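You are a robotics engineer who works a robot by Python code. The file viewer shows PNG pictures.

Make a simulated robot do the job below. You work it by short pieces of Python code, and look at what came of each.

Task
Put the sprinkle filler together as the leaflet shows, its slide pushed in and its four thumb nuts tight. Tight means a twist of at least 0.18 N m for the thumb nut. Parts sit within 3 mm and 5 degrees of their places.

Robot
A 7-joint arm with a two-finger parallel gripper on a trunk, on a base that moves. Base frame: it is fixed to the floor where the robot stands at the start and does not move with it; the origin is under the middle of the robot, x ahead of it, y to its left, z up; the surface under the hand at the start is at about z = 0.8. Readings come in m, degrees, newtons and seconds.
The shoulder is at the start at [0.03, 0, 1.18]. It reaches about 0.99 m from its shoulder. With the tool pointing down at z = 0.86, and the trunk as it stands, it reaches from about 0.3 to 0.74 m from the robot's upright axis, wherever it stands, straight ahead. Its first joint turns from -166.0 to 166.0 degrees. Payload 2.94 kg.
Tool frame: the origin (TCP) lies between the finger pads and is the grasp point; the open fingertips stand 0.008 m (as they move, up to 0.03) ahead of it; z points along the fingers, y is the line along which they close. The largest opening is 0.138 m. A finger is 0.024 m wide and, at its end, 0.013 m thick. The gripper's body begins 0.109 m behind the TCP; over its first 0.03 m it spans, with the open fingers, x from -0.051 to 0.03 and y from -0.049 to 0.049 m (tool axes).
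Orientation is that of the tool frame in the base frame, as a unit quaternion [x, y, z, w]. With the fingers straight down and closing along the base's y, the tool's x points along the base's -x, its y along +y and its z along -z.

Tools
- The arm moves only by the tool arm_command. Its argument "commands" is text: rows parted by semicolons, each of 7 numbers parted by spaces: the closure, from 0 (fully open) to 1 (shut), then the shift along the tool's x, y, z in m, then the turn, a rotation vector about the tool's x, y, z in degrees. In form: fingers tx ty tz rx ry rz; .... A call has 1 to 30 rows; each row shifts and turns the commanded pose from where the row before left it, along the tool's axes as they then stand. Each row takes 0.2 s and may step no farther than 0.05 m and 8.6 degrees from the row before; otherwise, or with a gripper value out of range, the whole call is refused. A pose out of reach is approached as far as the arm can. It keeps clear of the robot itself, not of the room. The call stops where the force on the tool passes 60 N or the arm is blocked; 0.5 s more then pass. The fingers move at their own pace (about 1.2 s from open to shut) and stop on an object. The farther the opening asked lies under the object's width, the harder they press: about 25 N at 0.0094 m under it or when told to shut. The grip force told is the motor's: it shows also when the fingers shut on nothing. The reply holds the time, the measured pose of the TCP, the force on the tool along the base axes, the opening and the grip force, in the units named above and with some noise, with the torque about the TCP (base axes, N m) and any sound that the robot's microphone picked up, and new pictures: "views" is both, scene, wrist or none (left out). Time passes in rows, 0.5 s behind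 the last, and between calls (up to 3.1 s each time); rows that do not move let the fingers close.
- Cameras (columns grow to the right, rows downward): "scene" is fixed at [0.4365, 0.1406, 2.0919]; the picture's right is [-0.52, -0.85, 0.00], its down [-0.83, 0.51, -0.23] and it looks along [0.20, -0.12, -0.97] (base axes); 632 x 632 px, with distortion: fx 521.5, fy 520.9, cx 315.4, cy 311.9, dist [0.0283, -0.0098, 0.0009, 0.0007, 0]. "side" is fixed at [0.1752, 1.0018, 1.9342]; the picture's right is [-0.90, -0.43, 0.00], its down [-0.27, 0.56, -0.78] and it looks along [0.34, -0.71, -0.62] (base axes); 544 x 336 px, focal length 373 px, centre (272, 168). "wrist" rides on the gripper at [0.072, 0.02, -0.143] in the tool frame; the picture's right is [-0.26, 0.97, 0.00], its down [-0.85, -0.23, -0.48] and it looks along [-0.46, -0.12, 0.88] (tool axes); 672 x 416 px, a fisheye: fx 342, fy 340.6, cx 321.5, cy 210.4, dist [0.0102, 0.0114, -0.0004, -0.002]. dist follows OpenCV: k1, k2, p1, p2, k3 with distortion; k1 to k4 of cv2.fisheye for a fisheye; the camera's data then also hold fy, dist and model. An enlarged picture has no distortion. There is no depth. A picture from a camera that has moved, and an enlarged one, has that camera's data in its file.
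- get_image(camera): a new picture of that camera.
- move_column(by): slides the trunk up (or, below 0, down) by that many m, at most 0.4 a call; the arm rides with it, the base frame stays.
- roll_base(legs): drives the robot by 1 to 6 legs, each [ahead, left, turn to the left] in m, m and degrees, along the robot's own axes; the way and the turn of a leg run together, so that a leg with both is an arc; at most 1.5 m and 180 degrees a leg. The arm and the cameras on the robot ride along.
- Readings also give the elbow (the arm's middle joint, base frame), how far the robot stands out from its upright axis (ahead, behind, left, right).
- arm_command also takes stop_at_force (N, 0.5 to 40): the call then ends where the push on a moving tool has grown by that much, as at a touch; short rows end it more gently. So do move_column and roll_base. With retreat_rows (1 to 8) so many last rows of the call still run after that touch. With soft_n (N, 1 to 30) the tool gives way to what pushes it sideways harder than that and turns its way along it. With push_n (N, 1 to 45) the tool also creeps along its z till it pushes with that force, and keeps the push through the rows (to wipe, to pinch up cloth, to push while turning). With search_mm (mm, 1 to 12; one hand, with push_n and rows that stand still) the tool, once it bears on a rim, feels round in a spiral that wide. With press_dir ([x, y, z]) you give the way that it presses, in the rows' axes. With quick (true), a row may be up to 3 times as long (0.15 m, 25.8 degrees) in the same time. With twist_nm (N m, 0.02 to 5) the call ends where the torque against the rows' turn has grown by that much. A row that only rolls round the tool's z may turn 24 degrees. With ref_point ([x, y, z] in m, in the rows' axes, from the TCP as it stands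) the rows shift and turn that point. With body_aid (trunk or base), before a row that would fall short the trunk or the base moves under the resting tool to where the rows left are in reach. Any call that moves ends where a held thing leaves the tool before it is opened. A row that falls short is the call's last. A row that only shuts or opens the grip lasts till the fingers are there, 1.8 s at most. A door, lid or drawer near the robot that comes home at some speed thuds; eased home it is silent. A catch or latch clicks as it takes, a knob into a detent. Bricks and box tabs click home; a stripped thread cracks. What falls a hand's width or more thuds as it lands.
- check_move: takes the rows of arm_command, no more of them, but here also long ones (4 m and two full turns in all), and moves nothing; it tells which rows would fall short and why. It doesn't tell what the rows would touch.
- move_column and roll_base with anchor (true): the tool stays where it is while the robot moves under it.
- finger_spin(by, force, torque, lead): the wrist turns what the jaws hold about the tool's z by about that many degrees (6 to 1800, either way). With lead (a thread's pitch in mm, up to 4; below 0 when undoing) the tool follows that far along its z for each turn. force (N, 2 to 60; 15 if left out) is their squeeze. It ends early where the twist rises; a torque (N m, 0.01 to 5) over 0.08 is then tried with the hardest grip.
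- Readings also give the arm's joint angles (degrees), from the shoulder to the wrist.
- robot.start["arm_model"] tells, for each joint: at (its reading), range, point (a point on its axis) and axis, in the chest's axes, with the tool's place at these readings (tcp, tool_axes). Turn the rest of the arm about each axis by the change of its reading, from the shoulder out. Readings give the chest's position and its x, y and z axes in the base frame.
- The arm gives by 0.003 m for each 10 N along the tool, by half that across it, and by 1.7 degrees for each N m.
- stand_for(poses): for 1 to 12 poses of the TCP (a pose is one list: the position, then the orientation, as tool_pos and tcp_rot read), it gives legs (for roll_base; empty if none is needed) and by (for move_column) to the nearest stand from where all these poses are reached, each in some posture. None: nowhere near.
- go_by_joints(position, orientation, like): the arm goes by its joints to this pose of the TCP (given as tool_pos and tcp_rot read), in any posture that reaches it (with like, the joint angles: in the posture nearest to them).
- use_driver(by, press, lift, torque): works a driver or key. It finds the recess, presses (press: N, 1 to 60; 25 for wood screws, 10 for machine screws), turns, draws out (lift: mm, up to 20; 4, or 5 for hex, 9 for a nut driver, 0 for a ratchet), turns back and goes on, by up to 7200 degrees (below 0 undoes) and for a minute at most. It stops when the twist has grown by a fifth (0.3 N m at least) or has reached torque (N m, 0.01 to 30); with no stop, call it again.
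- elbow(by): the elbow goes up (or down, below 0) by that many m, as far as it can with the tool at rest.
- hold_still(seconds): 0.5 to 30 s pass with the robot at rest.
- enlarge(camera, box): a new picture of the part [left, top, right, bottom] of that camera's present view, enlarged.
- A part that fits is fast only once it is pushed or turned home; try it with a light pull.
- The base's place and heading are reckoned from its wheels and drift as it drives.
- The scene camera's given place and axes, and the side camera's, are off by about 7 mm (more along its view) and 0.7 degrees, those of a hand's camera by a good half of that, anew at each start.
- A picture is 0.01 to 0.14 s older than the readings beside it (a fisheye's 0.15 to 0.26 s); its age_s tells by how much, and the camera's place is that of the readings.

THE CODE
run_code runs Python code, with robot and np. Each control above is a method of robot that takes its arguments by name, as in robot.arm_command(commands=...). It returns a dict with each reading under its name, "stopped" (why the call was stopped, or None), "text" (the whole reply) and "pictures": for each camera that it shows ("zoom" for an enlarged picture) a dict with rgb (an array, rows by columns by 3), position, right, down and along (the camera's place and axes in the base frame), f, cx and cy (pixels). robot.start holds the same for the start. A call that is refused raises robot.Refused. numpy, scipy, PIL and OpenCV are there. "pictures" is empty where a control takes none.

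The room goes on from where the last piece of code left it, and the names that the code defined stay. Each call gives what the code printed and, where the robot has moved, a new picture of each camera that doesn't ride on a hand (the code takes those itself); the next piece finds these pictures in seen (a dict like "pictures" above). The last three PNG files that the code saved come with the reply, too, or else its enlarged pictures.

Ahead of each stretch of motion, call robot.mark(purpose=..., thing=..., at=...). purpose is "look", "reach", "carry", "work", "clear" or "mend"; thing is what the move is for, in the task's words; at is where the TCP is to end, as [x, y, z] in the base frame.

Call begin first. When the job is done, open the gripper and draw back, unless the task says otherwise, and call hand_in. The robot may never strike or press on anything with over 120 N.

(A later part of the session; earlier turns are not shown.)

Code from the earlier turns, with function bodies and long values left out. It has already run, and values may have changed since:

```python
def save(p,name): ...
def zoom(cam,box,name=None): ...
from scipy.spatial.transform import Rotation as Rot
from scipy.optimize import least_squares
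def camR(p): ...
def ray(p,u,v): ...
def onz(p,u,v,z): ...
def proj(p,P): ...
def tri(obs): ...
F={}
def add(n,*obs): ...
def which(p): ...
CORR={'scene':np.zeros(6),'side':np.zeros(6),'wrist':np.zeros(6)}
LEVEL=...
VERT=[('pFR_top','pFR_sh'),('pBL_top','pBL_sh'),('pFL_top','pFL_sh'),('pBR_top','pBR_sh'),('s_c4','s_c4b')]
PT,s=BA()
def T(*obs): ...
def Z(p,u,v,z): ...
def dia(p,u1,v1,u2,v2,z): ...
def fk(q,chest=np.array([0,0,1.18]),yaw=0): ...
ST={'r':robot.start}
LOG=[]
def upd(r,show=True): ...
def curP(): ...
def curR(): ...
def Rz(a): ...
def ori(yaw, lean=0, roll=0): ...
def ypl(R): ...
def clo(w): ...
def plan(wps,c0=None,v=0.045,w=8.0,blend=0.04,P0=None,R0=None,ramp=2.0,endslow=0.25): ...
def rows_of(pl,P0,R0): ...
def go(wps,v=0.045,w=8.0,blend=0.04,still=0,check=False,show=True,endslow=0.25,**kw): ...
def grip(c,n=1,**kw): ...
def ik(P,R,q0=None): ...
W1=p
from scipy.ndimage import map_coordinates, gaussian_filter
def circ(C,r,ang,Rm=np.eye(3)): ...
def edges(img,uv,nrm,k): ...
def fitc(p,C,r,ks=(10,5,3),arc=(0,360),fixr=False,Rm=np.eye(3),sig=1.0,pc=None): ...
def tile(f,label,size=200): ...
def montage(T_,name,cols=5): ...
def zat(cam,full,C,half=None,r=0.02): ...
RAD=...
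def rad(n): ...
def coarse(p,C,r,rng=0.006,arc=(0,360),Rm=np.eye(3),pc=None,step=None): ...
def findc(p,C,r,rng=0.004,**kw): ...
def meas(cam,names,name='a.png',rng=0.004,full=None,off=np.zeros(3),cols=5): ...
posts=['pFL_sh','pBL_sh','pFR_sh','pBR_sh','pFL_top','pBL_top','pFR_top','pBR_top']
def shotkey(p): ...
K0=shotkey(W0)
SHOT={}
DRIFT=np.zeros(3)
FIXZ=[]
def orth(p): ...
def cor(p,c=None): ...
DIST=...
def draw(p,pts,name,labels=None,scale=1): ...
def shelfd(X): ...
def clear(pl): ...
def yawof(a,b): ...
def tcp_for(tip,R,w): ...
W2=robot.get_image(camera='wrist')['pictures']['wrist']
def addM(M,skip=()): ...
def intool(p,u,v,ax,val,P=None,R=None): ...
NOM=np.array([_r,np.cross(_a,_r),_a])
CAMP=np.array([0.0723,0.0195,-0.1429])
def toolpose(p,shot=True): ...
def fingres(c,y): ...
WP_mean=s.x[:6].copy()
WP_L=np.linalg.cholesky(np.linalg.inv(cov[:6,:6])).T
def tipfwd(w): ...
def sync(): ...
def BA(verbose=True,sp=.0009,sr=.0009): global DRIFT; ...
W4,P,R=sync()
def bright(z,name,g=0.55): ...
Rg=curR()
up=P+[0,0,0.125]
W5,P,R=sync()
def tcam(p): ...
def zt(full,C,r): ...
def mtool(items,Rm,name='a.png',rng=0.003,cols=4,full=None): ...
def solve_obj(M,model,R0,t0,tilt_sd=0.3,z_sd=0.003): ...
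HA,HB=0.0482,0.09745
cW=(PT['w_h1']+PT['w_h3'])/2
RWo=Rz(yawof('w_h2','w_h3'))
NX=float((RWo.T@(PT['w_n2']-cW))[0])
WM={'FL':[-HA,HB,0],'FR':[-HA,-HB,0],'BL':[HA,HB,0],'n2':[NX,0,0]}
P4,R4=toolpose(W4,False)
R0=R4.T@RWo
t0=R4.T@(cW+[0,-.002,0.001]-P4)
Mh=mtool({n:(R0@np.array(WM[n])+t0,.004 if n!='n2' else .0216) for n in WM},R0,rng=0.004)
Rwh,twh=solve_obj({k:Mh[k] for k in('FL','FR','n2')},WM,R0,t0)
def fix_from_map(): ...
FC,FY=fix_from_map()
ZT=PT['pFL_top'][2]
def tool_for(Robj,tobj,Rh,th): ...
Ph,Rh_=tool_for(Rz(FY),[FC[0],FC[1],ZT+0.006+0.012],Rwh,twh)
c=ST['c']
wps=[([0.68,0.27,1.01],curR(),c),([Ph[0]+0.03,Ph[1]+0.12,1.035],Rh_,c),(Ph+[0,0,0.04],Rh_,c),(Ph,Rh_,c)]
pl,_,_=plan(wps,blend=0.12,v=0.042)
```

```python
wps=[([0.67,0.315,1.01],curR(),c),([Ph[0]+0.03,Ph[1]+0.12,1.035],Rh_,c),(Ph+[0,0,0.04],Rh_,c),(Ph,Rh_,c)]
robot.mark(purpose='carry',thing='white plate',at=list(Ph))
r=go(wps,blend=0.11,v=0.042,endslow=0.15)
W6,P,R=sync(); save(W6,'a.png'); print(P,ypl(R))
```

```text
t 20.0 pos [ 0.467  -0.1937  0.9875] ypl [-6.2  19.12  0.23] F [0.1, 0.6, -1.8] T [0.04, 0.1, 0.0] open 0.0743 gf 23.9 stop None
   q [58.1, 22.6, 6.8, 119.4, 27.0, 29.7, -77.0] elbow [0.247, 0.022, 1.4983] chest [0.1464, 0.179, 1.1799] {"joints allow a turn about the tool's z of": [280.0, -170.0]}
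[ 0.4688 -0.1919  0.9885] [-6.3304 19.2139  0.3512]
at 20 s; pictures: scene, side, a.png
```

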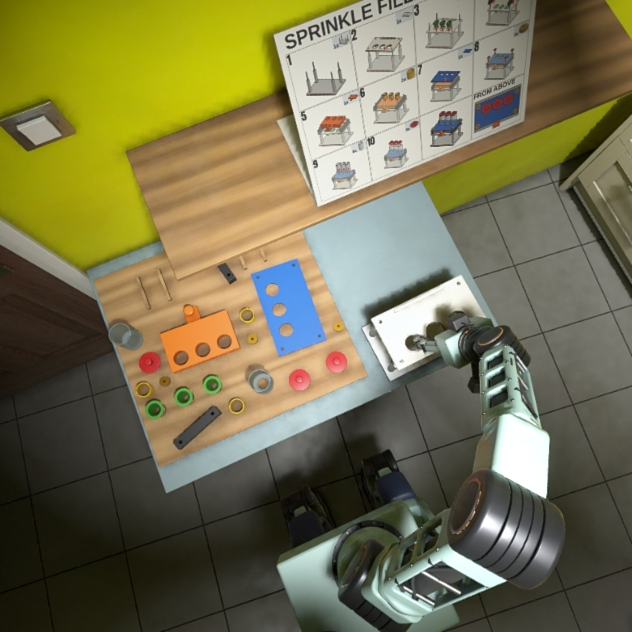

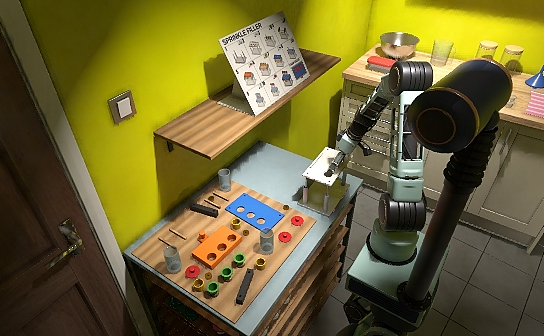

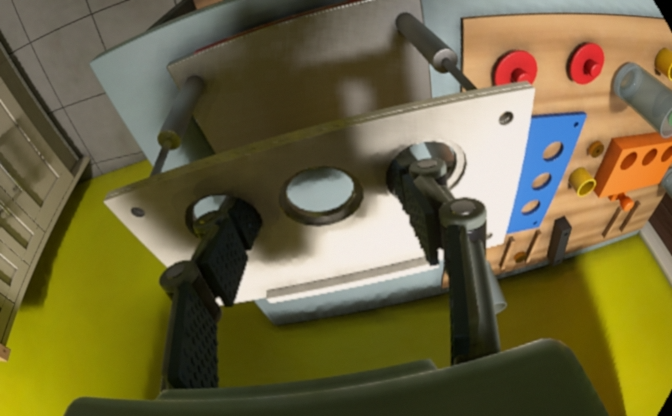

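```python
RAD['_sh']=.00885
M6=meas('wrist',['pFL_sh','pFR_sh','b_h2','b_h4','b_m2','bushA','s_m3','r2_h1'],rng=0.005,cols=4)
Mh=mtool({n:(Rwh@np.array(WM[n])+twh,.004 if n!='n2' else .0216) for n in WM},Rwh,rng=0.002,name='b.png')
z=zoom('wrist',[380,0,520,140],'c.png')
```

```text
pFL_sh d(mm) [2.  1.8] dia 17.5 inl 0.68
pFR_sh d(mm) [2.3 2.2] dia 17.6 inl 0.60
b_h2 d(mm) [0.4 1.9] dia 8.6 inl 0.83
b_h4 d(mm) [1.4 2.7] dia 7.9 inl 1.00
b_m2 d(mm) [1.1 2.8] dia 34.4 inl 0.99
bushA d(mm) [0.7 2.7] dia 35.4 inl 0.99
s_m3 d(mm) [1.8 3.7] dia 36.4 inl 1.00
r2_h1 d(mm) [0.9 3.1] dia 7.6 inl 0.99
FL d(mm) [-0.1 -0. ] dia 8.0 inl 0.93
FR d(mm) [-0.1  0.1] dia 8.0 inl 0.99
BL d(mm) [-1.4 -0.3] dia 7.6 inl 0.51
n2 d(mm) [0.1 0.1] dia 42.7 inl 0.81
at 20 s; pictures: a.png, b.png, c.png
```

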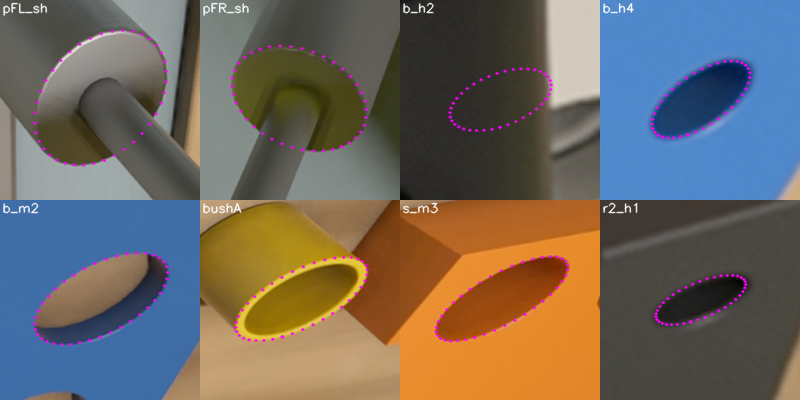

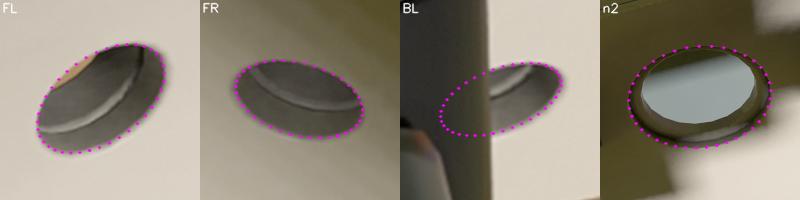

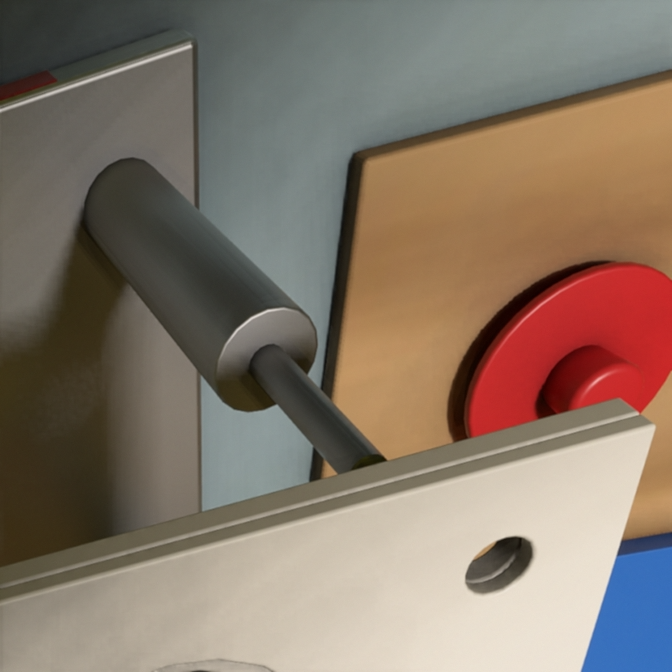

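```python
addM(M6,skip=('b_h2',)); SD=BA()
FC,FY=fix_from_map(); ZT=PT['pFL_top'][2]; print(FC,FY,ZT,np.linalg.norm(PT['pFL_sh']-PT['pFR_sh']),np.linalg.norm(PT['pFL_sh']-PT['pBL_sh']))
P,R=toolpose(W6); print('true',P,ypl(R))
for n,m in(('FL','pFL_sh'),('FR','pFR_sh')): print(n,P+R@(Rwh@np.array(WM[n])+twh)-PT[m])
print('plate tilt',Rot.from_matrix(R@Rwh).as_euler('ZYX',degrees=True))
def upd(r,show=True):
    ST['r']=r; ST['est']=None; LOG.append({k:v for k,v in r.items() if k not in('pictures',)})
    if show:
        print('t',r['clock'],'pos',np.array(r['tool_pos']),'ypl',np.round(ypl(curR()),2),'F',r['ft_force'],'T',r['wrist_torque'],'open',r['opening'],'gf',r['gripper_force'],'stop',r['stopped'])
        print('   q',r['joint angles'],'chest z',r['chest position'][2], {k[:12]:r[k] for k in r if k not in robot.start})
    return r
def curP(): return ST['est'][0].copy() if ST.get('est') else np.array(ST['r']['tool_pos'],float)
def curR(): return ST['est'][1].copy() if ST.get('est') else Rot.from_quat(ST['r']['tcp_rot']).as_matrix()
ST['est']=(P,R)
```

```text
wrist corr [ 0.0013 -0.0008 -0.0001 -0.0009 -0.0042 -0.002 ] sd [0.0003 0.0004 0.0009 0.0013 0.0013 0.0011] drift [-0.0025 -0.0009 -0.0069] rms 0.47820230801951324
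  shot [0.8028 0.3387 1.0079] [-0.6  0.7  2.6 -0.6 -0.1  0.4]
  shot [0.8129 0.3399 0.9454] [ 0.9 -0.5 -1.   0.3 -0.2 -0.1]
  shot [0.494  0.089  1.2592] [ 0.4  0.6 -1.1 -0.2  0.4  0.8]
  shot [ 0.3564 -0.0374  1.2591] [ 0.1  0.  -0.2  0.6 -0.1  0. ]
  shot [ 0.3562 -0.1607  1.0998] [-0.7 -0.8  0.3 -0.3 -0.2 -1.1]
worst [('w_n2', 2, 1.6), ('w_n2', 3, 1.6), ('lidA_k', 0, 1.1), ('lidA_k', 1, 1.1), ('bushC', 5, 1.1), ('w_h2', 2, 1.1)]
[ 0.501  -0.1983  0.9036] -5.617904824701002 0.9612782584374497 0.19437137035167604 0.09613045279975595
true [ 0.4681 -0.1929  0.9888] [-6.3884 19.2256  0.3341]
FL [-0.0022  0.0027  0.0743]
FR [-0.0034  0.0023  0.0732]
plate tilt [-5.9864 -0.2418  0.3017]
at 20 s; pictures: none, as the robot has not moved
```

```python
HA,HB=0.04806,0.09718
WM={'FL':[-HA,HB,0],'FR':[-HA,-HB,0],'BL':[HA,HB,0],'n2':[-0.0243,0,0]}
Rwh,twh=solve_obj({k:Mh[k] for k in('FL','FR','n2')},WM,Rwh,twh,tilt_sd=0.15)
Pa,Ra=tool_for(Rz(FY),[FC[0],FC[1],ZT+0.006+0.005],Rwh,twh)
Pb,_=tool_for(Rz(FY),[FC[0],FC[1],FC[2]+0.006-0.002],Rwh,twh)
robot.mark(purpose='carry',thing='white plate',at=list(Pb))
r=go([(Pa,Ra,c),(Pb,Ra,c)],v=0.005,blend=0.002,stop_at_force=6,endslow=0.5); print(Pa,Pb)
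W7,P,R=sync(); save(W7,'a.png'); print(P,ypl(R))
```

```text
solve: shift mm [-0.45  0.14  0.27] rot deg [-0.07 -0.01 -0.06] res mm 0.03
t 23.8 pos [ 0.4717 -0.1957  0.923 ] ypl [-5.82 19.24  0.06] F [-1.3, 4.7, 1.2] T [-0.45, 0.04, -0.17] open 0.0743 gf 24.3 stop stopped in row 16: the force on the tool changed by as much as was asked; the commanded pose now lies on the row's line, as far along as the tool got
   q [61.3, 31.9, 10.8, 119.5, 29.9, 20.5, -82.6] chest z 1.1798 {'joints allow': [290.0, -170.0], 'stopped in r': "the force on the tool changed by as much as was asked; the commanded pose now lies on the row's line, as far along as the tool got"}
[ 0.4713 -0.1954  0.9834] [ 0.4713 -0.1954  0.9187]
[ 0.4715 -0.1956  0.923 ] [-5.853  19.1288 -0.0226]
at 24 s; pictures: scene, side, a.png
```

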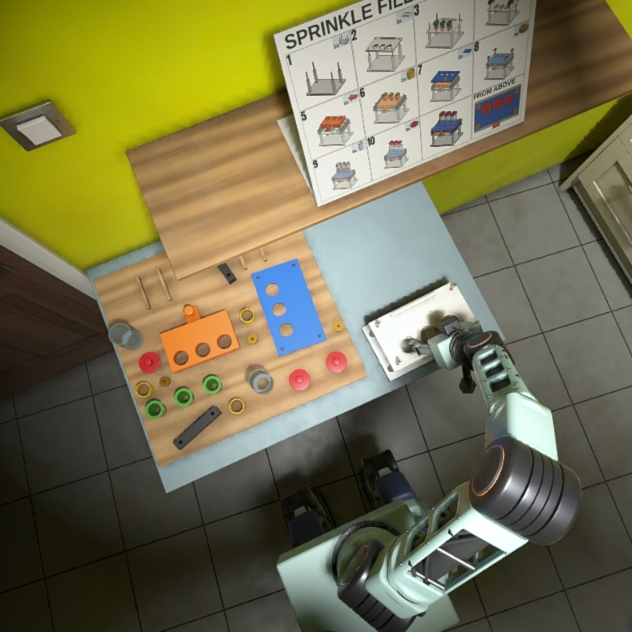

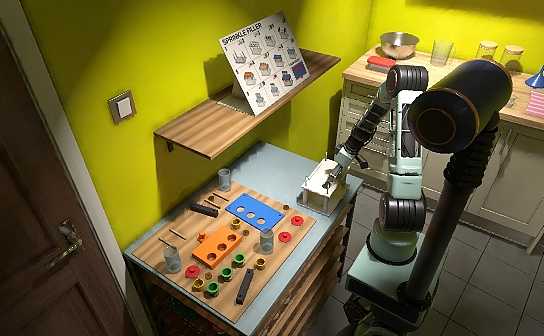

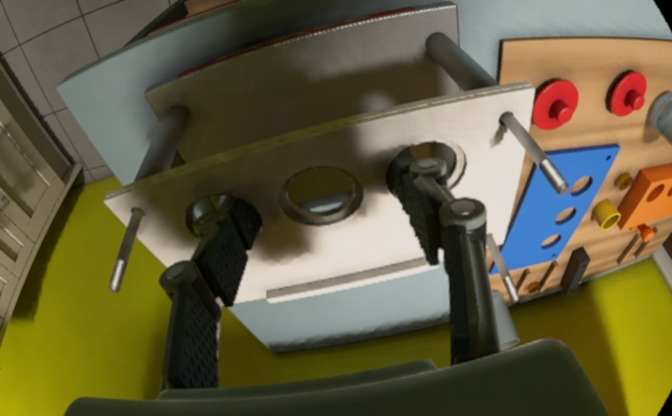

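```python
def fuse():
    p,P,R=sync(); ST['est']=None; P2,R2=curP(),curR()
    Rm=Rot.from_matrix(np.array([R,R2])).mean().as_matrix(); ST['est']=((P+P2)/2,Rm); return p
def locate(names,name='a.png',rng=0.004,cols=6,mininl=0.55):
    full=fuse(); P0,R0=ST['est']
    items={n:(R0.T@(PT[n]-P0),rad(n)) for n in names}
    M=mtool(items,R0.T,name=name,rng=rng,cols=cols,full=full)
    good=[n for n in names if M[n]['inl']>=mininl and abs(M[n]['r']-rad(n))<0.0005]
    def f(x):
        P=P0+x[:3]; R=Rot.from_rotvec(x[3:]).as_matrix()@R0; r=[]
        for n in good:
            e=R.T@(PT[n]-P)-M[n]['o']; r+=list(np.cross(e,M[n]['d'])/(0.00015+0.0005*np.linalg.norm(e)))
        return np.r_[r,x[:3]/0.001,x[3:]/0.0012]
    s=least_squares(f,np.zeros(6),x_scale=1e-3,loss='soft_l1',f_scale=1.5); x=s.x
    ST['est']=(P0+x[:3],Rot.from_rotvec(x[3:]).as_matrix()@R0)
    print('  located with',good,'shift',(x[:3]*1000).round(1),'rot',np.degrees(x[3:]).round(2),'max res',np.abs(s.fun[:-6]).max().round(1) if good else None,'->',curP(),ypl(curR()).round(2))
    return M
def down(tip,w): return np.array(tip)+[0,0,tipfwd(w)]
fuse(); P,R=curP(),curR()
robot.mark(purpose='clear',thing='white plate',at=list(P-R[:,2]*0.03+[0,0,0.06]))
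r=grip(clo(0.096),2); ST['est']=(P,R)
Rn=ori(0)
hv=down(PT['noz3']+[0,0,0.035],0.056)
robot.mark(purpose='reach',thing='nozzle',at=list(hv))
wps=[(P-R[:,2]*0.03,R,clo(0.096)),(P-R[:,2]*0.03+[0,0,0.075],R,clo(0.096)),([0.62,0.2,1.0],Rn,clo(0.056)),(hv+[0,0,0.06],Rn,clo(0.056)),(hv,Rn,clo(0.056))]
r=go(wps,blend=0.05); print(hv)
M=locate(['noz3','noz2','r1_h2','bushC','s_m1','s_m3'])
```

```text
t 25.6 pos [ 0.4717 -0.1956  0.923 ] ypl [-5.7  19.24  0.04] F [0.1, 0.4, -0.3] T [-0.01, -0.01, 0.0] open 0.0957 gf 0.0 stop None
   q [61.3, 31.8, 10.8, 119.6, 29.8, 20.4, -82.7] chest z 1.1799 {'mean force': [0.01, 0.07, -0.15], 'joints allow': [290.0, -170.0]}
t 29.6 pos [0.653  0.2869 0.9058] ypl [-0.34 -0.34 -0.23] F [0.6, 0.7, 0.0] T [-0.02, 0.0, 0.03] open 0.0569 gf 0.1 stop None
   q [-14.7, 39.4, 9.2, 104.2, -9.8, 37.5, 21.5] chest z 1.1799 {'joints allow': [210.0, -230.0]}
[0.6551 0.2884 0.9083]
noz3 d(mm) [-2.   0.4] dia 42.5 inl 0.44
noz2 d(mm) [-2.3 -3.6] dia 42.5 inl 0.58
r1_h2 d(mm) [-0.2 -1.4] dia 8.0 inl 0.67
bushC d(mm) [0.3 1.2] dia 35.9 inl 0.42
s_m1 d(mm) [-4.  -1.4] dia 35.9 inl 0.64
s_m3 d(mm) [-3.9  0.5] dia 36.4 inl 0.50
  located with ['noz2', 'r1_h2', 's_m1'] shift [-0.1  1.4  5.3] rot [ 0.01  0.   -0.  ] max res 3.6 -> [0.6529 0.2891 0.9116] [-0.31 -0.32 -0.22]
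at 30 s; pictures: scene, side, a.png
```

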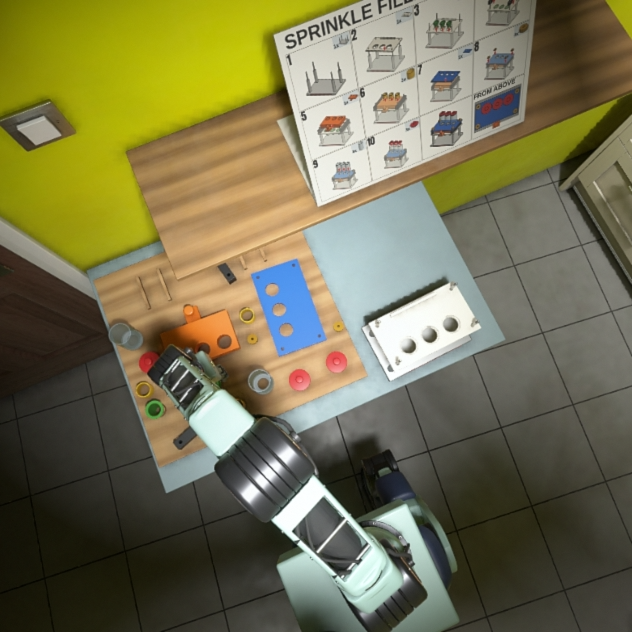

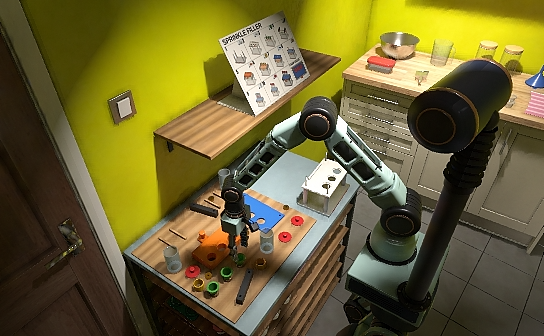

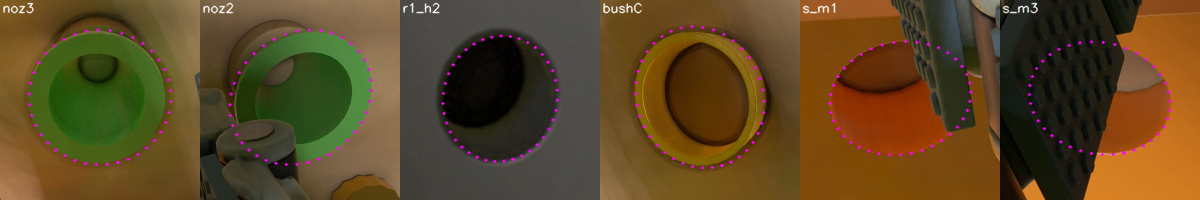

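```python
upd(robot.hold_still(seconds=0.5))
M=locate(['noz3','noz2','r1_h2','bushC','s_m1','s_m3'])
save(robot.get_image(camera='wrist')['pictures']['wrist'],'b.png')
```

```text
t 30.1 pos [0.6531 0.2866 0.9074] ypl [-0.34 -0.23 -0.23] F [0.3, 1.2, 0.5] T [-0.03, -0.01, -0.01] open 0.0569 gf 0.0 stop None
   q [-14.6, 39.3, 9.2, 104.3, -9.8, 37.4, 21.4] chest z 1.1799 {'mean force': [0.12, 0.26, 0.01]}
noz3 d(mm) [ 0.6 -0.9] dia 42.7 inl 0.60
noz2 d(mm) [ 1.3 -0.6] dia 42.2 inl 0.83
r1_h2 d(mm) [ 1.  -0.6] dia 8.3 inl 0.72
bushC d(mm) [ 0.9 -1.1] dia 35.2 inl 0.96
s_m1 d(mm) [ 1.8 -1. ] dia 36.6 inl 0.67
s_m3 d(mm) [ 1.6 -1.7] dia 36.4 inl 0.69
  located with ['noz3', 'noz2', 'r1_h2', 'bushC', 's_m1', 's_m3'] shift [-0.8  0.9 -1. ] rot [0.01 0.02 0.04] max res 1.9 -> [0.6524 0.2883 0.9062] [-0.29 -0.26 -0.18]
at 30 s; pictures: scene, side, a.png, b.png
```

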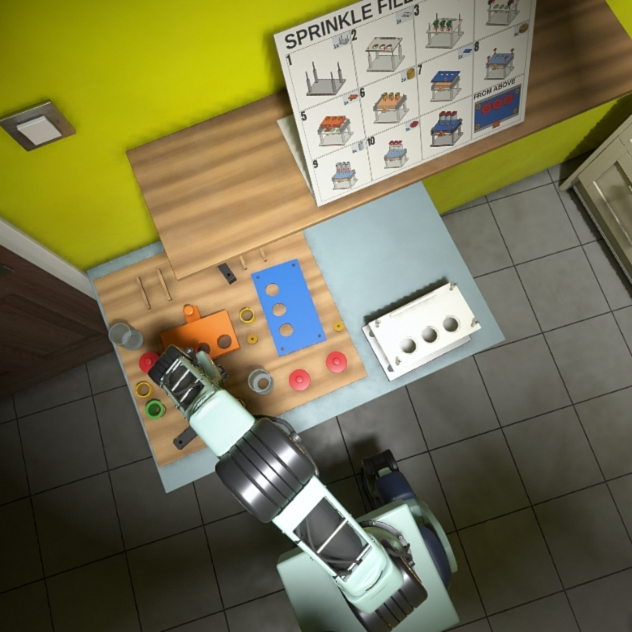

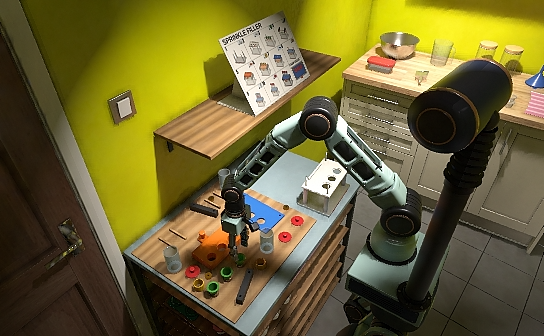

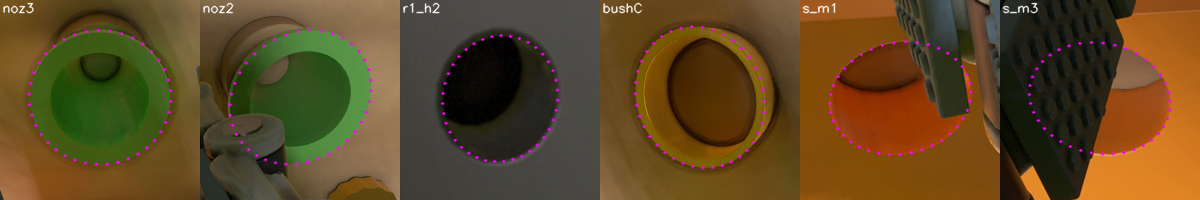

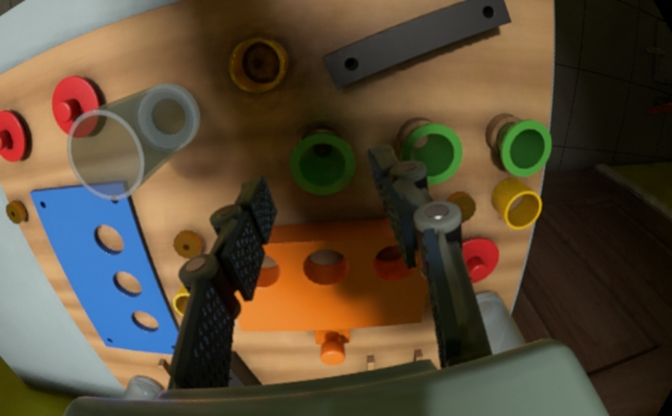

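```python
def fitc(p,C,r,ks=(4,3,2.5),arc=(0,360),fixr=False,Rm=np.eye(3),sig=1.0,pc=None):
    pc=cor(p) if pc is None else pc
    C=np.array(C,float); ppm=p['f']/np.linalg.norm(C-pc['position'])*1e-3; sc=max(1,ppm/6)
    img=gaussian_filter(np.sqrt(p['rgb'].astype(float)),(sig*sc,sig*sc,0))
    ang=np.radians(np.linspace(arc[0],arc[1],72,endpoint=False)); H,W=img.shape[:2]
    for k in ks:
        k=k*sc*(1.4 if ppm>6 else 1)
        uv=proj(pc,circ(C,r,ang,Rm)); tg=proj(pc,circ(C,r,ang+1e-3,Rm))-uv; tg/=np.linalg.norm(tg,axis=1)[:,None]; n=np.stack([tg[:,1],-tg[:,0]],1)
        d,g=edges(img,uv,n,k); E=uv+d[:,None]*n
        ok=(g>0.15*np.median(g))&(E[:,0]>2)&(E[:,0]<W-3)&(E[:,1]>2)&(E[:,1]<H-3)
        def f(x): return (((proj(pc,circ(C+Rm@[x[0]*1e-3,x[1]*1e-3,0],r+(0 if fixr else x[2]*1e-3),ang,Rm))-E)*n).sum(1))[ok]
        s=least_squares(f,[0,0,0.],loss='cauchy',f_scale=max(0.5,k/5))
        C=C+Rm@[s.x[0]*1e-3,s.x[1]*1e-3,0]; r=r+(0 if fixr else s.x[2]*1e-3)
    return dict(C=C,r=r,uv=proj(pc,C)[0],inl=float((np.abs(s.fun)<max(1,0.15*ppm)).sum()/72),E=E[ok],ring=proj(pc,circ(C,r,np.linspace(0,6.2832,40),Rm)),p=p)
SPK={shotkey(W2):0.005,shotkey(W6):0.002,shotkey(W1):0.0015}
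def BA(verbose=True,sp=.0009,sr=.0009):
    global DRIFT
    names=list(F); idx={n:i for i,n in enumerate(names)}
    X0=np.array([PT[n] if n in PT else tri([(cor(p),u,v) for p,u,v in F[n]])[0] for n in names])
    keys=[];O=[];base={}
    for n in names:
        for p,u,v in F[n]:
            k=shotkey(p)
            if k not in base: base[k]=(np.array(p['position']),orth(p),which(p)); keys.append(k)
            d=camR(p)@ray(p,u,v); d/=np.linalg.norm(d); e1=np.cross(d,[0,1,0]); e1/=np.linalg.norm(e1); e2=np.cross(d,e1)
            wt={'scene':2500,'side':1500,'wrist':1000}[which(p)]
            O.append((keys.index(k),idx[n],e1*wt,e2*wt,n))
    oi=np.array([o[0] for o in O]);oj=np.array([o[1] for o in O]);E1=np.array([o[2] for o in O]);E2=np.array([o[3] for o in O])
    wk=[k for k in keys if base[k][2]=='wrist']; nS=len(wk); o0=21+6*nS
    Pk=np.array([base[k][0] for k in keys]);Rk=np.array([base[k][1] for k in keys])
    ci=np.array([{'scene':0,'side':1,'wrist':2}[base[k][2]] for k in keys]); si=np.array([wk.index(k) if k in wk else nS for k in keys]); dm=np.array([base[k][2]!='wrist' or k==K0 for k in keys])
    LV=[[idx[n] for n in L if n in idx] for L in LEVEL]
    SG=np.array([[SPK.get(k,sp)]*3+[sr]*3 for k in wk])
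    def res(x):
        C=x[:18].reshape(3,6)[ci]; S=np.vstack([x[21:o0].reshape(-1,6),np.zeros(6)])[si]; X=x[o0:].reshape(-1,3)
        pos=Pk+np.einsum('kji,kj->ki',Rk,C[:,:3])+S[:,:3]
        R=np.transpose(Rot.from_rotvec(C[:,3:]).as_matrix(),(0,2,1))@Rk@np.transpose(Rot.from_rotvec(S[:,3:]).as_matrix(),(0,2,1))
        D=Rz(np.degrees(x[20])); pos[dm]=pos[dm]@D.T+[x[18],x[19],0]; R[dm]=R[dm]@D.T
        c=np.einsum('oij,oj->oi',R[oi],X[oj]-pos[oi]); c/=np.linalg.norm(c,axis=1)[:,None]
        r=[(c*E1).sum(1),(c*E2).sum(1)]
        r+=[x[:12]/np.repeat([.005,.009,.005,.009],3),WP_L@(x[12:18]-WP_mean),x[18:21]/[.02,.02,.02],(x[21:o0].reshape(-1,6)/SG).ravel()]
        for L in LV: z=X[L,2]; r.append((z-z.mean())/0.0002)
        for a,b in VERT: r.append((X[idx[a],:2]-X[idx[b],:2])/0.0002)
        for (a,b),(c_,d_) in DIST: r.append([(np.linalg.norm(X[idx[a]]-X[idx[b]])-np.linalg.norm(X[idx[c_]]-X[idx[d_]]))/0.0002])
        for a,z,sg in FIXZ: r.append([(X[idx[a],2]-z)/sg])
        return np.concatenate(r)
    x0=np.r_[CORR['scene'],CORR['side'],CORR['wrist'],DRIFT,np.ravel([SHOT.get(k,np.zeros(6)) for k in wk]),X0.ravel()]
    s=least_squares(res,x0,x_scale='jac',max_nfev=6); x=s.x
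    CORR['scene'],CORR['side'],CORR['wrist']=x[:6],x[6:12],x[12:18]; DRIFT=x[18:21]
    for i,k in enumerate(wk): SHOT[k]=x[21+6*i:27+6*i]
    for n,i in idx.items(): PT[n]=x[o0+3*i:o0+3*i+3]
    cov=np.linalg.pinv(s.jac.T@s.jac); sd=np.sqrt(np.diag(cov)); no=len(O); e=np.hypot(s.fun[:no],s.fun[no:2*no])
    if verbose:
        print('wrist corr',CORR['wrist'],'sd',sd[12:18],'drift',DRIFT,'rms',np.sqrt(np.mean(e**2)))
        for k in wk: print('  shot',np.array(k[:3]),np.round(SHOT[k]*1000,1))
        print('worst',[(O[i][4],int(O[i][0]),round(float(e[i]),1)) for i in np.argsort(-e)[:6]])
    return {n:sd[o0+3*i:o0+3*i+3] for n,i in idx.items()}
RAD.update({'noz':.021,'bush':.0175,'b_h':.004,'w_h':.004,'s_m':.01815,'_top':.002})
M=locate(['noz3','noz2','noz1','r1_h2','r1_h1','bushC','bushB','s_m2','b_h3','b_h1','b_m3','b_m1'])
addM({n:f for n,f in M.items() if f['inl']>0.7})
SD=BA()
for n in ['w_h2','b_h1','s_c4b','s_c4','noz3','bushC','r1_h1','nutA','lidA_k','pFL_sh','pFL_top']: print(n,PT[n],SD[n])
print(toolpose(M['noz3']['p'])[0],np.linalg.norm(PT['pFL_sh']-PT['pFR_sh']),np.linalg.norm(PT['pFL_sh']-PT['pBL_sh']))
```

```text
noz3 d(mm) [ 1.1 -1. ] dia 42.2 inl 0.90
noz2 d(mm) [ 1.3 -0.6] dia 42.2 inl 0.85
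noz1 d(mm) [ 1.4 -0.3] dia 42.2 inl 0.97
r1_h2 d(mm) [ 1.  -0.6] dia 8.3 inl 0.75
r1_h1 d(mm) [ 1.  -0.1] dia 8.3 inl 0.89
bushC d(mm) [ 0.9 -1.1] dia 35.2 inl 0.96
bushB d(mm) [ 1.5 -0.6] dia 35.3 inl 0.85
s_m2 d(mm) [ 1.6 -1.4] dia 36.6 inl 0.81
b_h3 d(mm) [ 0.3 -2.7] dia 8.0 inl 1.00
b_h1 d(mm) [ 1.2 -2.4] dia 8.0 inl 0.83
b_m3 d(mm) [ 0.6 -2.3] dia 34.6 inl 0.97
b_m1 d(mm) [ 1.1 -2.3] dia 34.6 inl 1.00
  located with ['noz3', 'noz2', 'noz1', 'r1_h2', 'r1_h1', 'bushC', 'bushB', 's_m2', 'b_h3', 'b_h1', 'b_m3', 'b_m1'] shift [-0.7  0.9 -1.1] rot [ 0.02 -0.03  0.11] max res 1.0 -> [0.6525 0.2883 0.9061] [-0.22 -0.21 -0.17]
wrist corr [ 0.0011 -0.001   0.0002 -0.0015 -0.0033 -0.0016] sd [0.0003 0.0004 0.0009 0.0013 0.0013 0.0012] drift [-0.0026 -0.0007 -0.0074] rms 0.4697104238861036
  shot [0.8028 0.3387 1.0079] [-0.8  0.8  4.  -0.3  0.   0.4]
  shot [0.8129 0.3399 0.9454] [ 0.8 -0.2  0.2  0.2 -0.2 -0.1]
  shot [0.494  0.089  1.2592] [ 0.3  0.7 -0.5 -0.2  0.6  0.4]
  shot [ 0.3564 -0.0374  1.2591] [0.  0.  0.2 0.7 0.  0. ]
  shot [0.5817 0.3085 1.0503] [-0.6  0.1 -0.1 -0.3 -0.1  0.8]
  shot [ 0.3562 -0.1607  1.0998] [-1.  -0.8  0.6 -0.1 -0.3 -1.3]
worst [('w_n2', 2, 1.7), ('w_n2', 3, 1.6), ('bushC', 5, 1.4), ('lidA_k', 1, 1.1), ('b_c1', 0, 1.0), ('lidA_k', 0, 1.0)]
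w_h2 [0.9181 0.4012 0.8267] [0.001  0.0007 0.001 ]
b_h1 [0.8348 0.06   0.8145] [0.0009 0.0008 0.001 ]
s_c4b [0.7343 0.3555 0.8079] [0.0009 0.0007 0.0007]
s_c4 [0.7343 0.3555 0.8344] [0.0009 0.0007 0.001 ]
noz3 [0.6553 0.2885 0.845 ] [0.0008 0.0007 0.0011]
bushC [0.583  0.2656 0.8347] [0.0008 0.0007 0.001 ]
r1_h1 [0.5817 0.4171 0.8354] [0.0008 0.0008 0.001 ]
nutA [ 0.6186 -0.0441  0.819 ] [0.0009 0.0009 0.0011]
lidA_k [0.5469 0.0074 0.8308] [0.0009 0.0009 0.0013]
pFL_sh [ 0.4628 -0.0968  0.9035] [0.0009 0.001  0.0011]
pFL_top [ 0.4628 -0.0968  0.9612] [0.0009 0.001  0.0011]
[0.6526 0.2884 0.9071] 0.19449359945525088 0.09620774154283894
at 30 s; pictures: a.png
```

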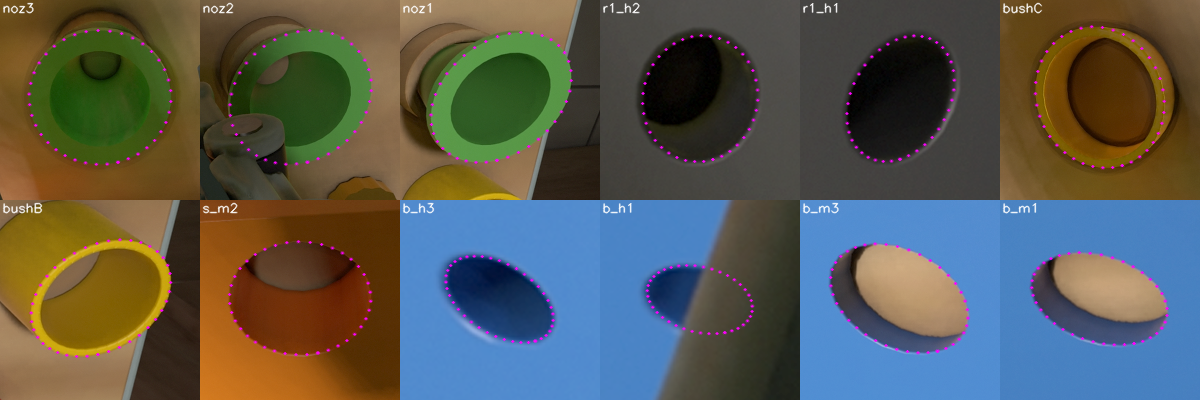

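```python
ST['est']=toolpose(M['noz3']['p']); est=ST['est']
FC,FY=fix_from_map(); ZT=PT['pFL_top'][2]; ZWP=FC[2]+0.0065
def fx(x,y,z): return np.r_[(Rz(FY)@[x,y,0]+FC)[:2],z]
for n,y in(('L',.055),('M',0),('R',-.055)): PT['w_n'+n]=fx(-0.0243,y,ZWP)
Ms=meas('scene',['w_nL','w_nM','w_nR'],rng=0.002,name='b.png',cols=3)
for n in Ms: PT[n]=Ms[n]['C']
def pick(P,R,w0,w1,thing,v=0.02):
    robot.mark(purpose='reach',thing=thing,at=list(P))
    pl,P0,R0=plan([(P,R,clo(w0))],v=v)
    n=int(np.ceil((w0-w1)/0.023))+1
    rows=rows_of(pl,P0,R0)+['%.4f 0 0 0 0 0 0'%clo(w0)]+['%.4f 0 0 0 0 0 0'%clo(w1)]*n
    r=robot.arm_command(commands='; '.join(rows)); ST['c']=clo(w1); upd(r); ST['est']=(np.array(P),R) if not r['stopped'] else None
    return r
g=down(PT['noz3']-[0,0,0.0047],0.042)
r=pick(g,ori(0),0.056,0.025,'nozzle'); print(g)
bright(zoom('wrist',[230,130,420,270]),'a.png')
```

```text
w_nL d(mm) [-0.2 -0.7] dia 43.7 inl 1.00
w_nM d(mm) [-0.1 -1. ] dia 43.7 inl 1.00
w_nR d(mm) [ 0.  -1.3] dia 43.7 inl 1.00
t 32.2 pos [0.656  0.2875 0.869 ] ypl [0.34 0.   0.23] F [0.6, 0.1, -0.7] T [-0.01, 0.0, 0.0] open 0.0412 gf 24.7 stop None
   q [-14.8, 44.0, 8.6, 103.5, -10.5, 33.2, 21.1] chest z 1.1799 {'mean force': [0.19, 0.14, -0.17], 'joints allow': [210.0, -230.0]}
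[0.6553 0.2885 0.87  ]
at 32 s; pictures: scene, side, b.png, a.png
```

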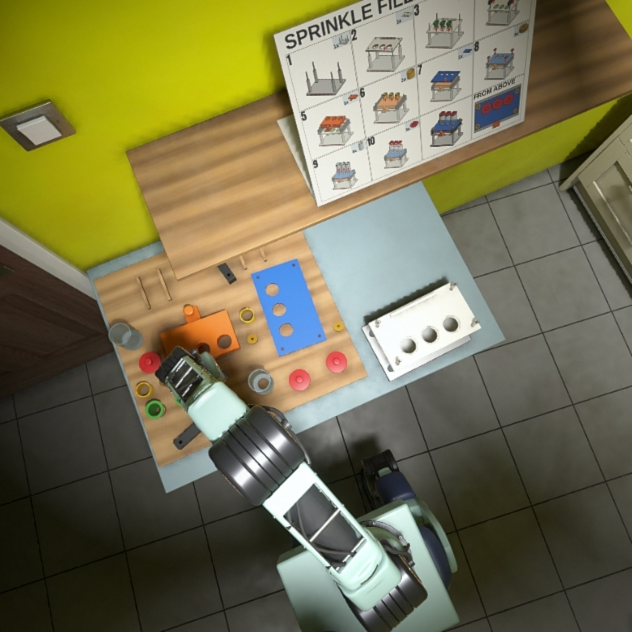

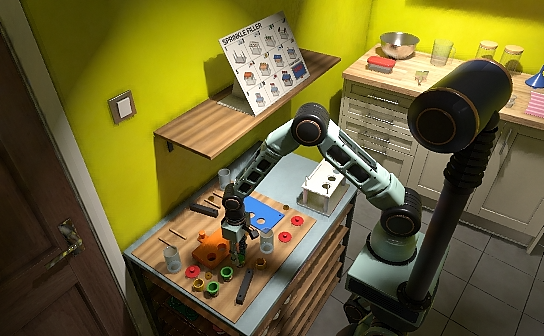

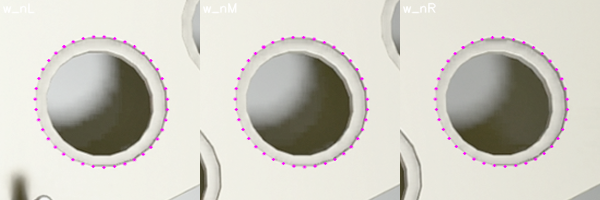

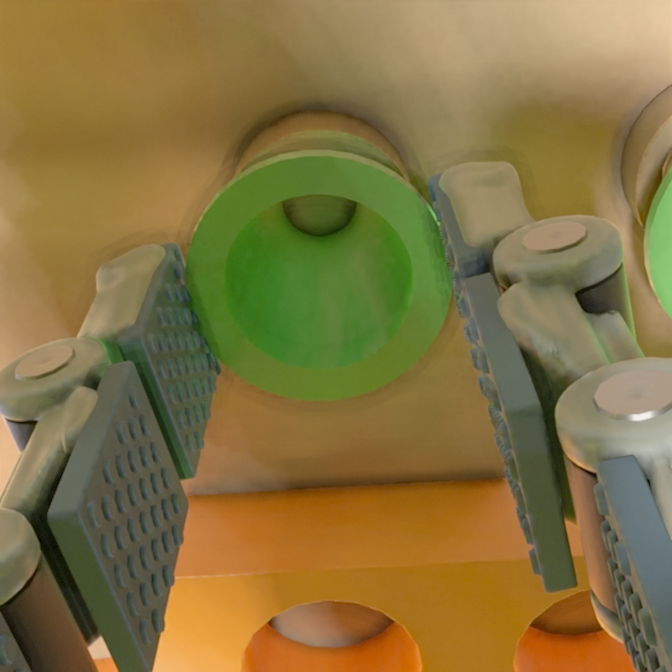

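```python
ST['Rc']=ori(0.145,-0.01,0.1)
def send(pl,P0,R0,extra=(),show=True,**kw):
    rows=rows_of(pl,P0,R0)+list(extra); cs=[float(x.split()[0]) for x in rows]
    for i in range(0,len(rows),30):
        r=robot.arm_command(commands='; '.join(rows[i:i+30]),**kw); ST['c']=cs[min(i+29,len(rows)-1)]; upd(r,show)
        if r['stopped']: break
    Rr=Rot.from_quat(r['tcp_rot']).as_matrix(); Rc=pl[-1][1]
    d=Rot.from_matrix(Rr@Rc.T).as_rotvec()
    ST['Rc']=Rr if np.linalg.norm(d)>np.radians(1.5) else Rot.from_rotvec(d*0.2).as_matrix()@Rc
    return r
def go(wps,v=0.045,w=8.0,blend=0.04,still=2,show=True,endslow=0.25,**kw):
    pl,P0,R0=plan(wps,v=v,w=w,blend=blend,endslow=endslow,R0=ST['Rc'])
    if len(pl)+still>30 and len(pl)<=30: still=30-len(pl)
    return send(pl,P0,R0,['%.4f 0 0 0 0 0 0'%pl[-1][2]]*still,show=show,**kw)
def pick(P,R,w0,w1,thing,v=0.02,via=()):
    robot.mark(purpose='reach',thing=thing,at=list(P))
    pl,P0,R0=plan(list(via)+[(P,R,clo(w0))],v=v,R0=ST['Rc'],blend=0.015)
    n=int(np.ceil((w0-w1)/0.023))+1
    r=send(pl,P0,R0,['%.4f 0 0 0 0 0 0'%clo(w0)]+['%.4f 0 0 0 0 0 0'%clo(w1)]*n)
    if not r['stopped']: ST['est']=((np.array(P)+curP())/2,curR())
    return r
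def carry_noz(hole,dyaw):
    c=ST['c']; P=curP(); R=ori(FY+dyaw); hv=down(PT[hole]+[0,0,0.037+0.005-0.0047],0.042)
    robot.mark(purpose='carry',thing='nozzle',at=list(hv))
    return go([(np.r_[P[:2],1.0],ST['Rc'],c),(np.r_[hv[0]+0.02,hv[1]+0.10,1.05],R,c),(np.r_[hv[:2],1.04],R,c),(hv,R,c)],blend=0.07)
r=carry_noz('w_nR',10)
save(robot.get_image(camera='wrist')['pictures']['wrist'],'b.png')
M=locate(['w_nL','w_nM','pFL_top','pFR_top','pBL_top','pBR_top'])
def held(r_,z0,name='c.png',arc=(0,360),x0=0,rng=0.003):
    """centre of a held round rim in the tool frame; its known radius gives the depth"""
    m=mtool({'rim':(np.array([x0,0,z0]),r_,arc)},np.eye(3),name=name,rng=rng,cols=1)['rim']
    return m['o']+(m['C']-m['o'])*r_/m['r'],m
hn,m=held(0.0211,0.0245); print(hn,m['C'])
```

```text
t 36.5 pos [ 0.4735 -0.2528  0.9782] ypl [ 4.36 -0.24 -0.22] F [0.3, 0.1, -0.2] T [-0.01, -0.03, -0.01] open 0.0412 gf 24.2 stop None
   q [46.7, 35.1, 0.1, 96.2, -0.4, 48.7, -59.0] chest z 1.1798 {'mean force': [-0.15, 0.17, -0.32], 'joints allow': [270.0, -160.0]}
w_nL d(mm) [-0.8  1.9] dia 43.2 inl 0.88
w_nM d(mm) [-1.3  1.5] dia 42.5 inl 0.54
pFL_top d(mm) [-1.2  1.8] dia 3.9 inl 1.00
pFR_top d(mm) [-1.2  1.1] dia 4.0 inl 0.76
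pBL_top d(mm) [-0.8  1.8] dia 3.9 inl 0.90
pBR_top d(mm) [-1.9  1. ] dia 5.9 inl 0.35
  located with ['w_nL', 'pFL_top', 'pFR_top', 'pBL_top'] shift [ 1.3 -1.3 -0.6] rot [-0.01  0.   -0.01] max res 0.8 -> [ 0.4749 -0.2532  0.9776] [ 4.26 -0.21 -0.17]
rim d(mm) [ 1.  -0.1] dia 42.0 inl 0.78
[ 0.0007 -0.0001  0.0252] [ 0.001  -0.0001  0.0245]
at 37 s; pictures: scene, side, b.png, a.png, c.png
```

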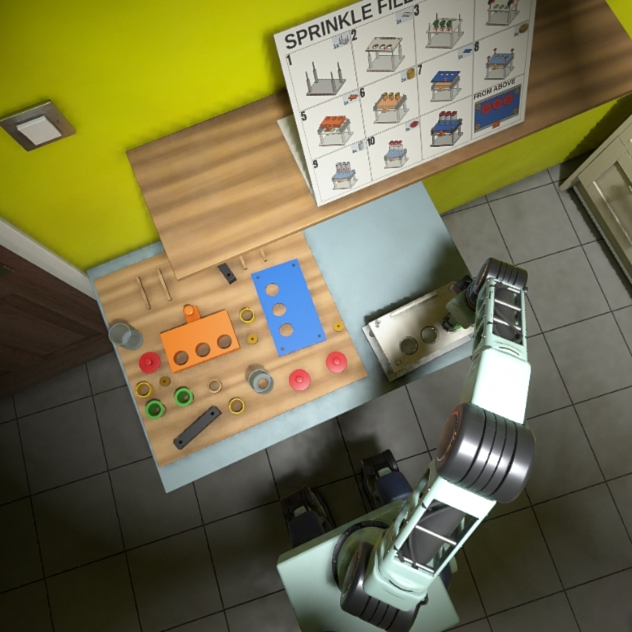

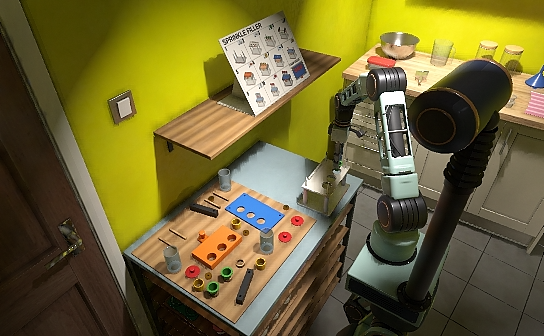

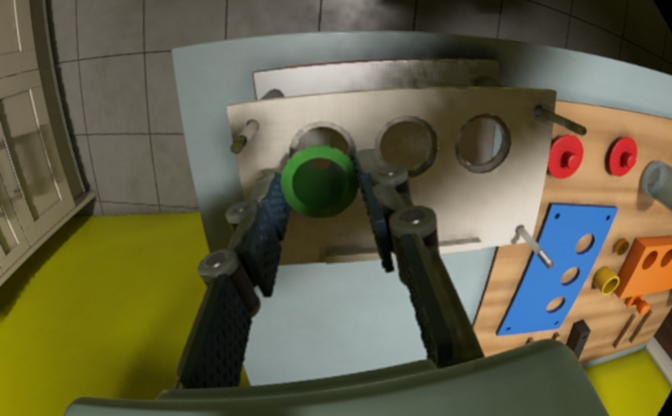

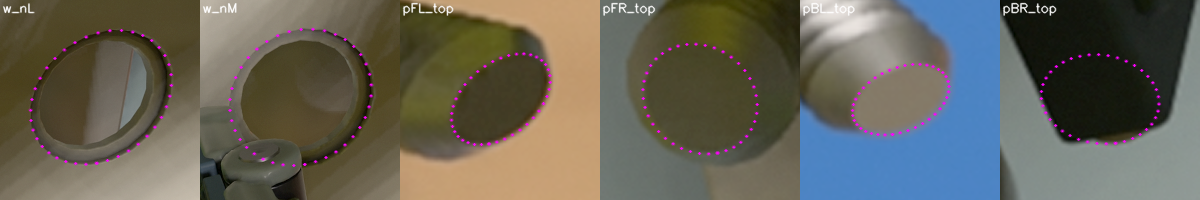

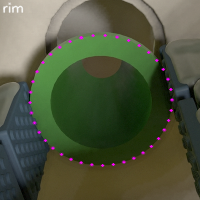

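```python
def place_noz(hole,hn):
    c=ST['c']; R=curR(); tgt=np.r_[(PT[hole]-R@hn)[:2],ZWP+tipfwd(0.042)+0.0002]
    robot.mark(purpose='carry',thing='nozzle',at=list(tgt))
    r=go([(np.r_[tgt[:2],curP()[2]-0.008],ST['Rc'],c),(tgt,ST['Rc'],c)],v=0.005,blend=0.003,still=0,stop_at_force=4,endslow=0.5); print(tgt)
    robot.mark(purpose='clear',thing='nozzle',at=list(tgt))
    r=grip(clo(0.056),2)
    ST['est']=((tgt+curP())/2,curR())
place_noz('w_nR',hn)
bright(zoom('wrist',[230,130,420,270]),'a.png')
```

```text
t 39.1 pos [ 0.4721 -0.2516  0.9435] ypl [ 4.24 -0.23 -0.11] F [1.0, 0.3, 0.9] T [0.0, -0.04, -0.04] open 0.0412 gf 25.0 stop stopped in row 10: the force on the tool changed by as much as was asked; the commanded pose now lies on the row's line, as far along as the tool got
   q [46.8, 38.4, 0.1, 97.2, -0.4, 44.4, -59.1] chest z 1.1798 {'joints allow': [270.0, -160.0], 'stopped in r': "the force on the tool changed by as much as was asked; the commanded pose now lies on the row's line, as far along as the tool got"}
[ 0.4723 -0.2517  0.9399]
t 40.0 pos [ 0.4721 -0.2516  0.9435] ypl [ 4.24 -0.23 -0.11] F [-0.1, -0.4, 0.1] T [-0.01, 0.01, 0.02] open 0.0562 gf 0.0 stop None
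   q [46.8, 38.4, 0.1, 97.2, -0.4, 44.4, -59.1] chest z 1.1798 {'mean force': [-0.35, -0.21, 0.82], 'joints allow': [270.0, -160.0]}
at 40 s; pictures: scene, side, a.png
```

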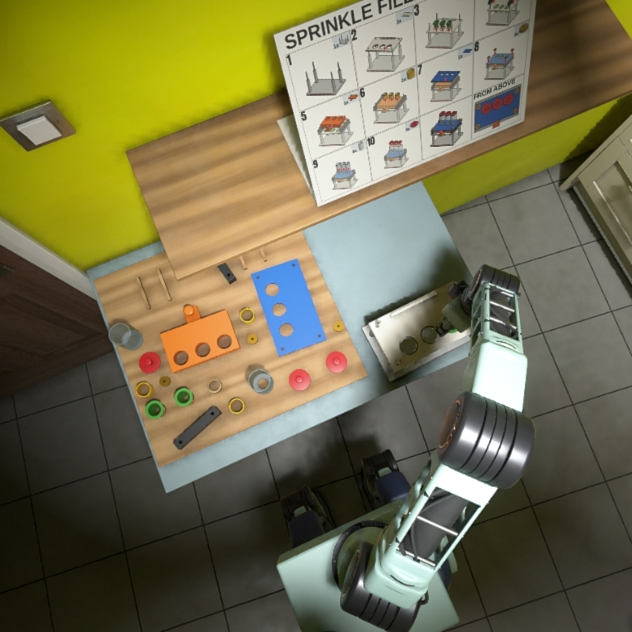

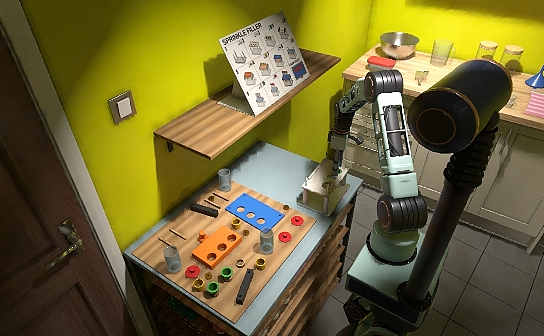

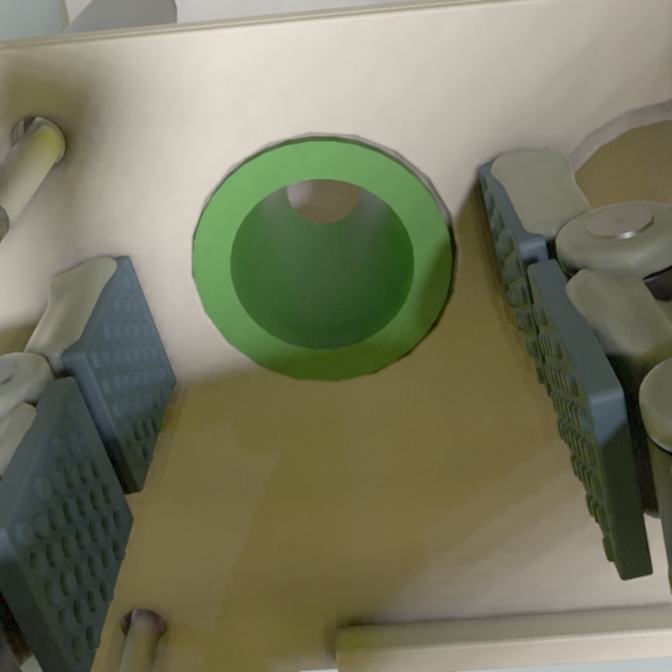

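```python
hn2,m=held(0.0211,0.031); print(hn2)
M=locate(['w_nL','pFL_top','pFR_top','pBL_top'],name='b.png')
def to_noz(n):
    P=curP(); c=clo(0.056); R=ori(0); hv=down(PT[n]+[0,0,0.03],0.056)
    robot.mark(purpose='reach',thing='nozzle',at=list(hv))
    return go([(np.r_[P[:2],1.015],ST['Rc'],c),(np.r_[P[0]+0.03,-0.05,1.02],R,c),(np.r_[hv[:2],0.98],R,c),(hv,R,c)],blend=0.06)
r=to_noz('noz2')
M=locate(['noz2','noz1','r1_h2','r1_h1','bushC','s_m1'])
```

```text
rim d(mm) [1.4 1. ] dia 42.9 inl 0.74
[0.0026 0.0014 0.028 ]
w_nL d(mm) [0.9 2.1] dia 43.5 inl 0.88
pFL_top d(mm) [0.5 2.4] dia 3.9 inl 0.97
pFR_top d(mm) [0.3 0.3] dia 4.2 inl 0.76
pBL_top d(mm) [1.4 2.1] dia 4.0 inl 0.97
  located with ['w_nL', 'pFL_top', 'pFR_top', 'pBL_top'] shift [ 0.1 -0.9 -1.3] rot [-0.01  0.    0.01] max res 1.4 -> [ 0.4732 -0.2525  0.9422] [ 4.22 -0.23 -0.12]
t 44.5 pos [0.6633 0.3602 0.9047] ypl [0.34 0.11 0.11] F [-0.9, -0.2, 0.9] T [0.0, -0.06, 0.0] open 0.0562 gf 0.1 stop None
   q [-21.8, 43.1, 10.1, 97.3, -10.5, 40.4, 28.3] chest z 1.1798 {'mean force': [-0.1, 0.36, 0.38], 'joints allow': [190.0, -240.0]}
noz2 d(mm) [ 0.  -1.7] dia 42.0 inl 0.88
noz1 d(mm) [ 0.2 -1.6] dia 41.9 inl 0.78
r1_h2 d(mm) [-0.1 -1.4] dia 7.7 inl 0.75
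r1_h1 d(mm) [-0.1 -1.5] dia 8.4 inl 0.78
bushC d(mm) [-0.1 -1.6] dia 34.9 inl 0.96
s_m1 d(mm) [ 0.3 -2.2] dia 36.5 inl 0.93
  located with ['noz2', 'noz1', 'r1_h2', 'r1_h1', 'bushC', 's_m1'] shift [ 0.1  1.6 -0.2] rot [0.   0.02 0.05] max res 1.1 -> [0.6639 0.3622 0.9037] [0.34 0.1  0.14]
at 44 s; pictures: scene, side, c.png, b.png, a.png
```

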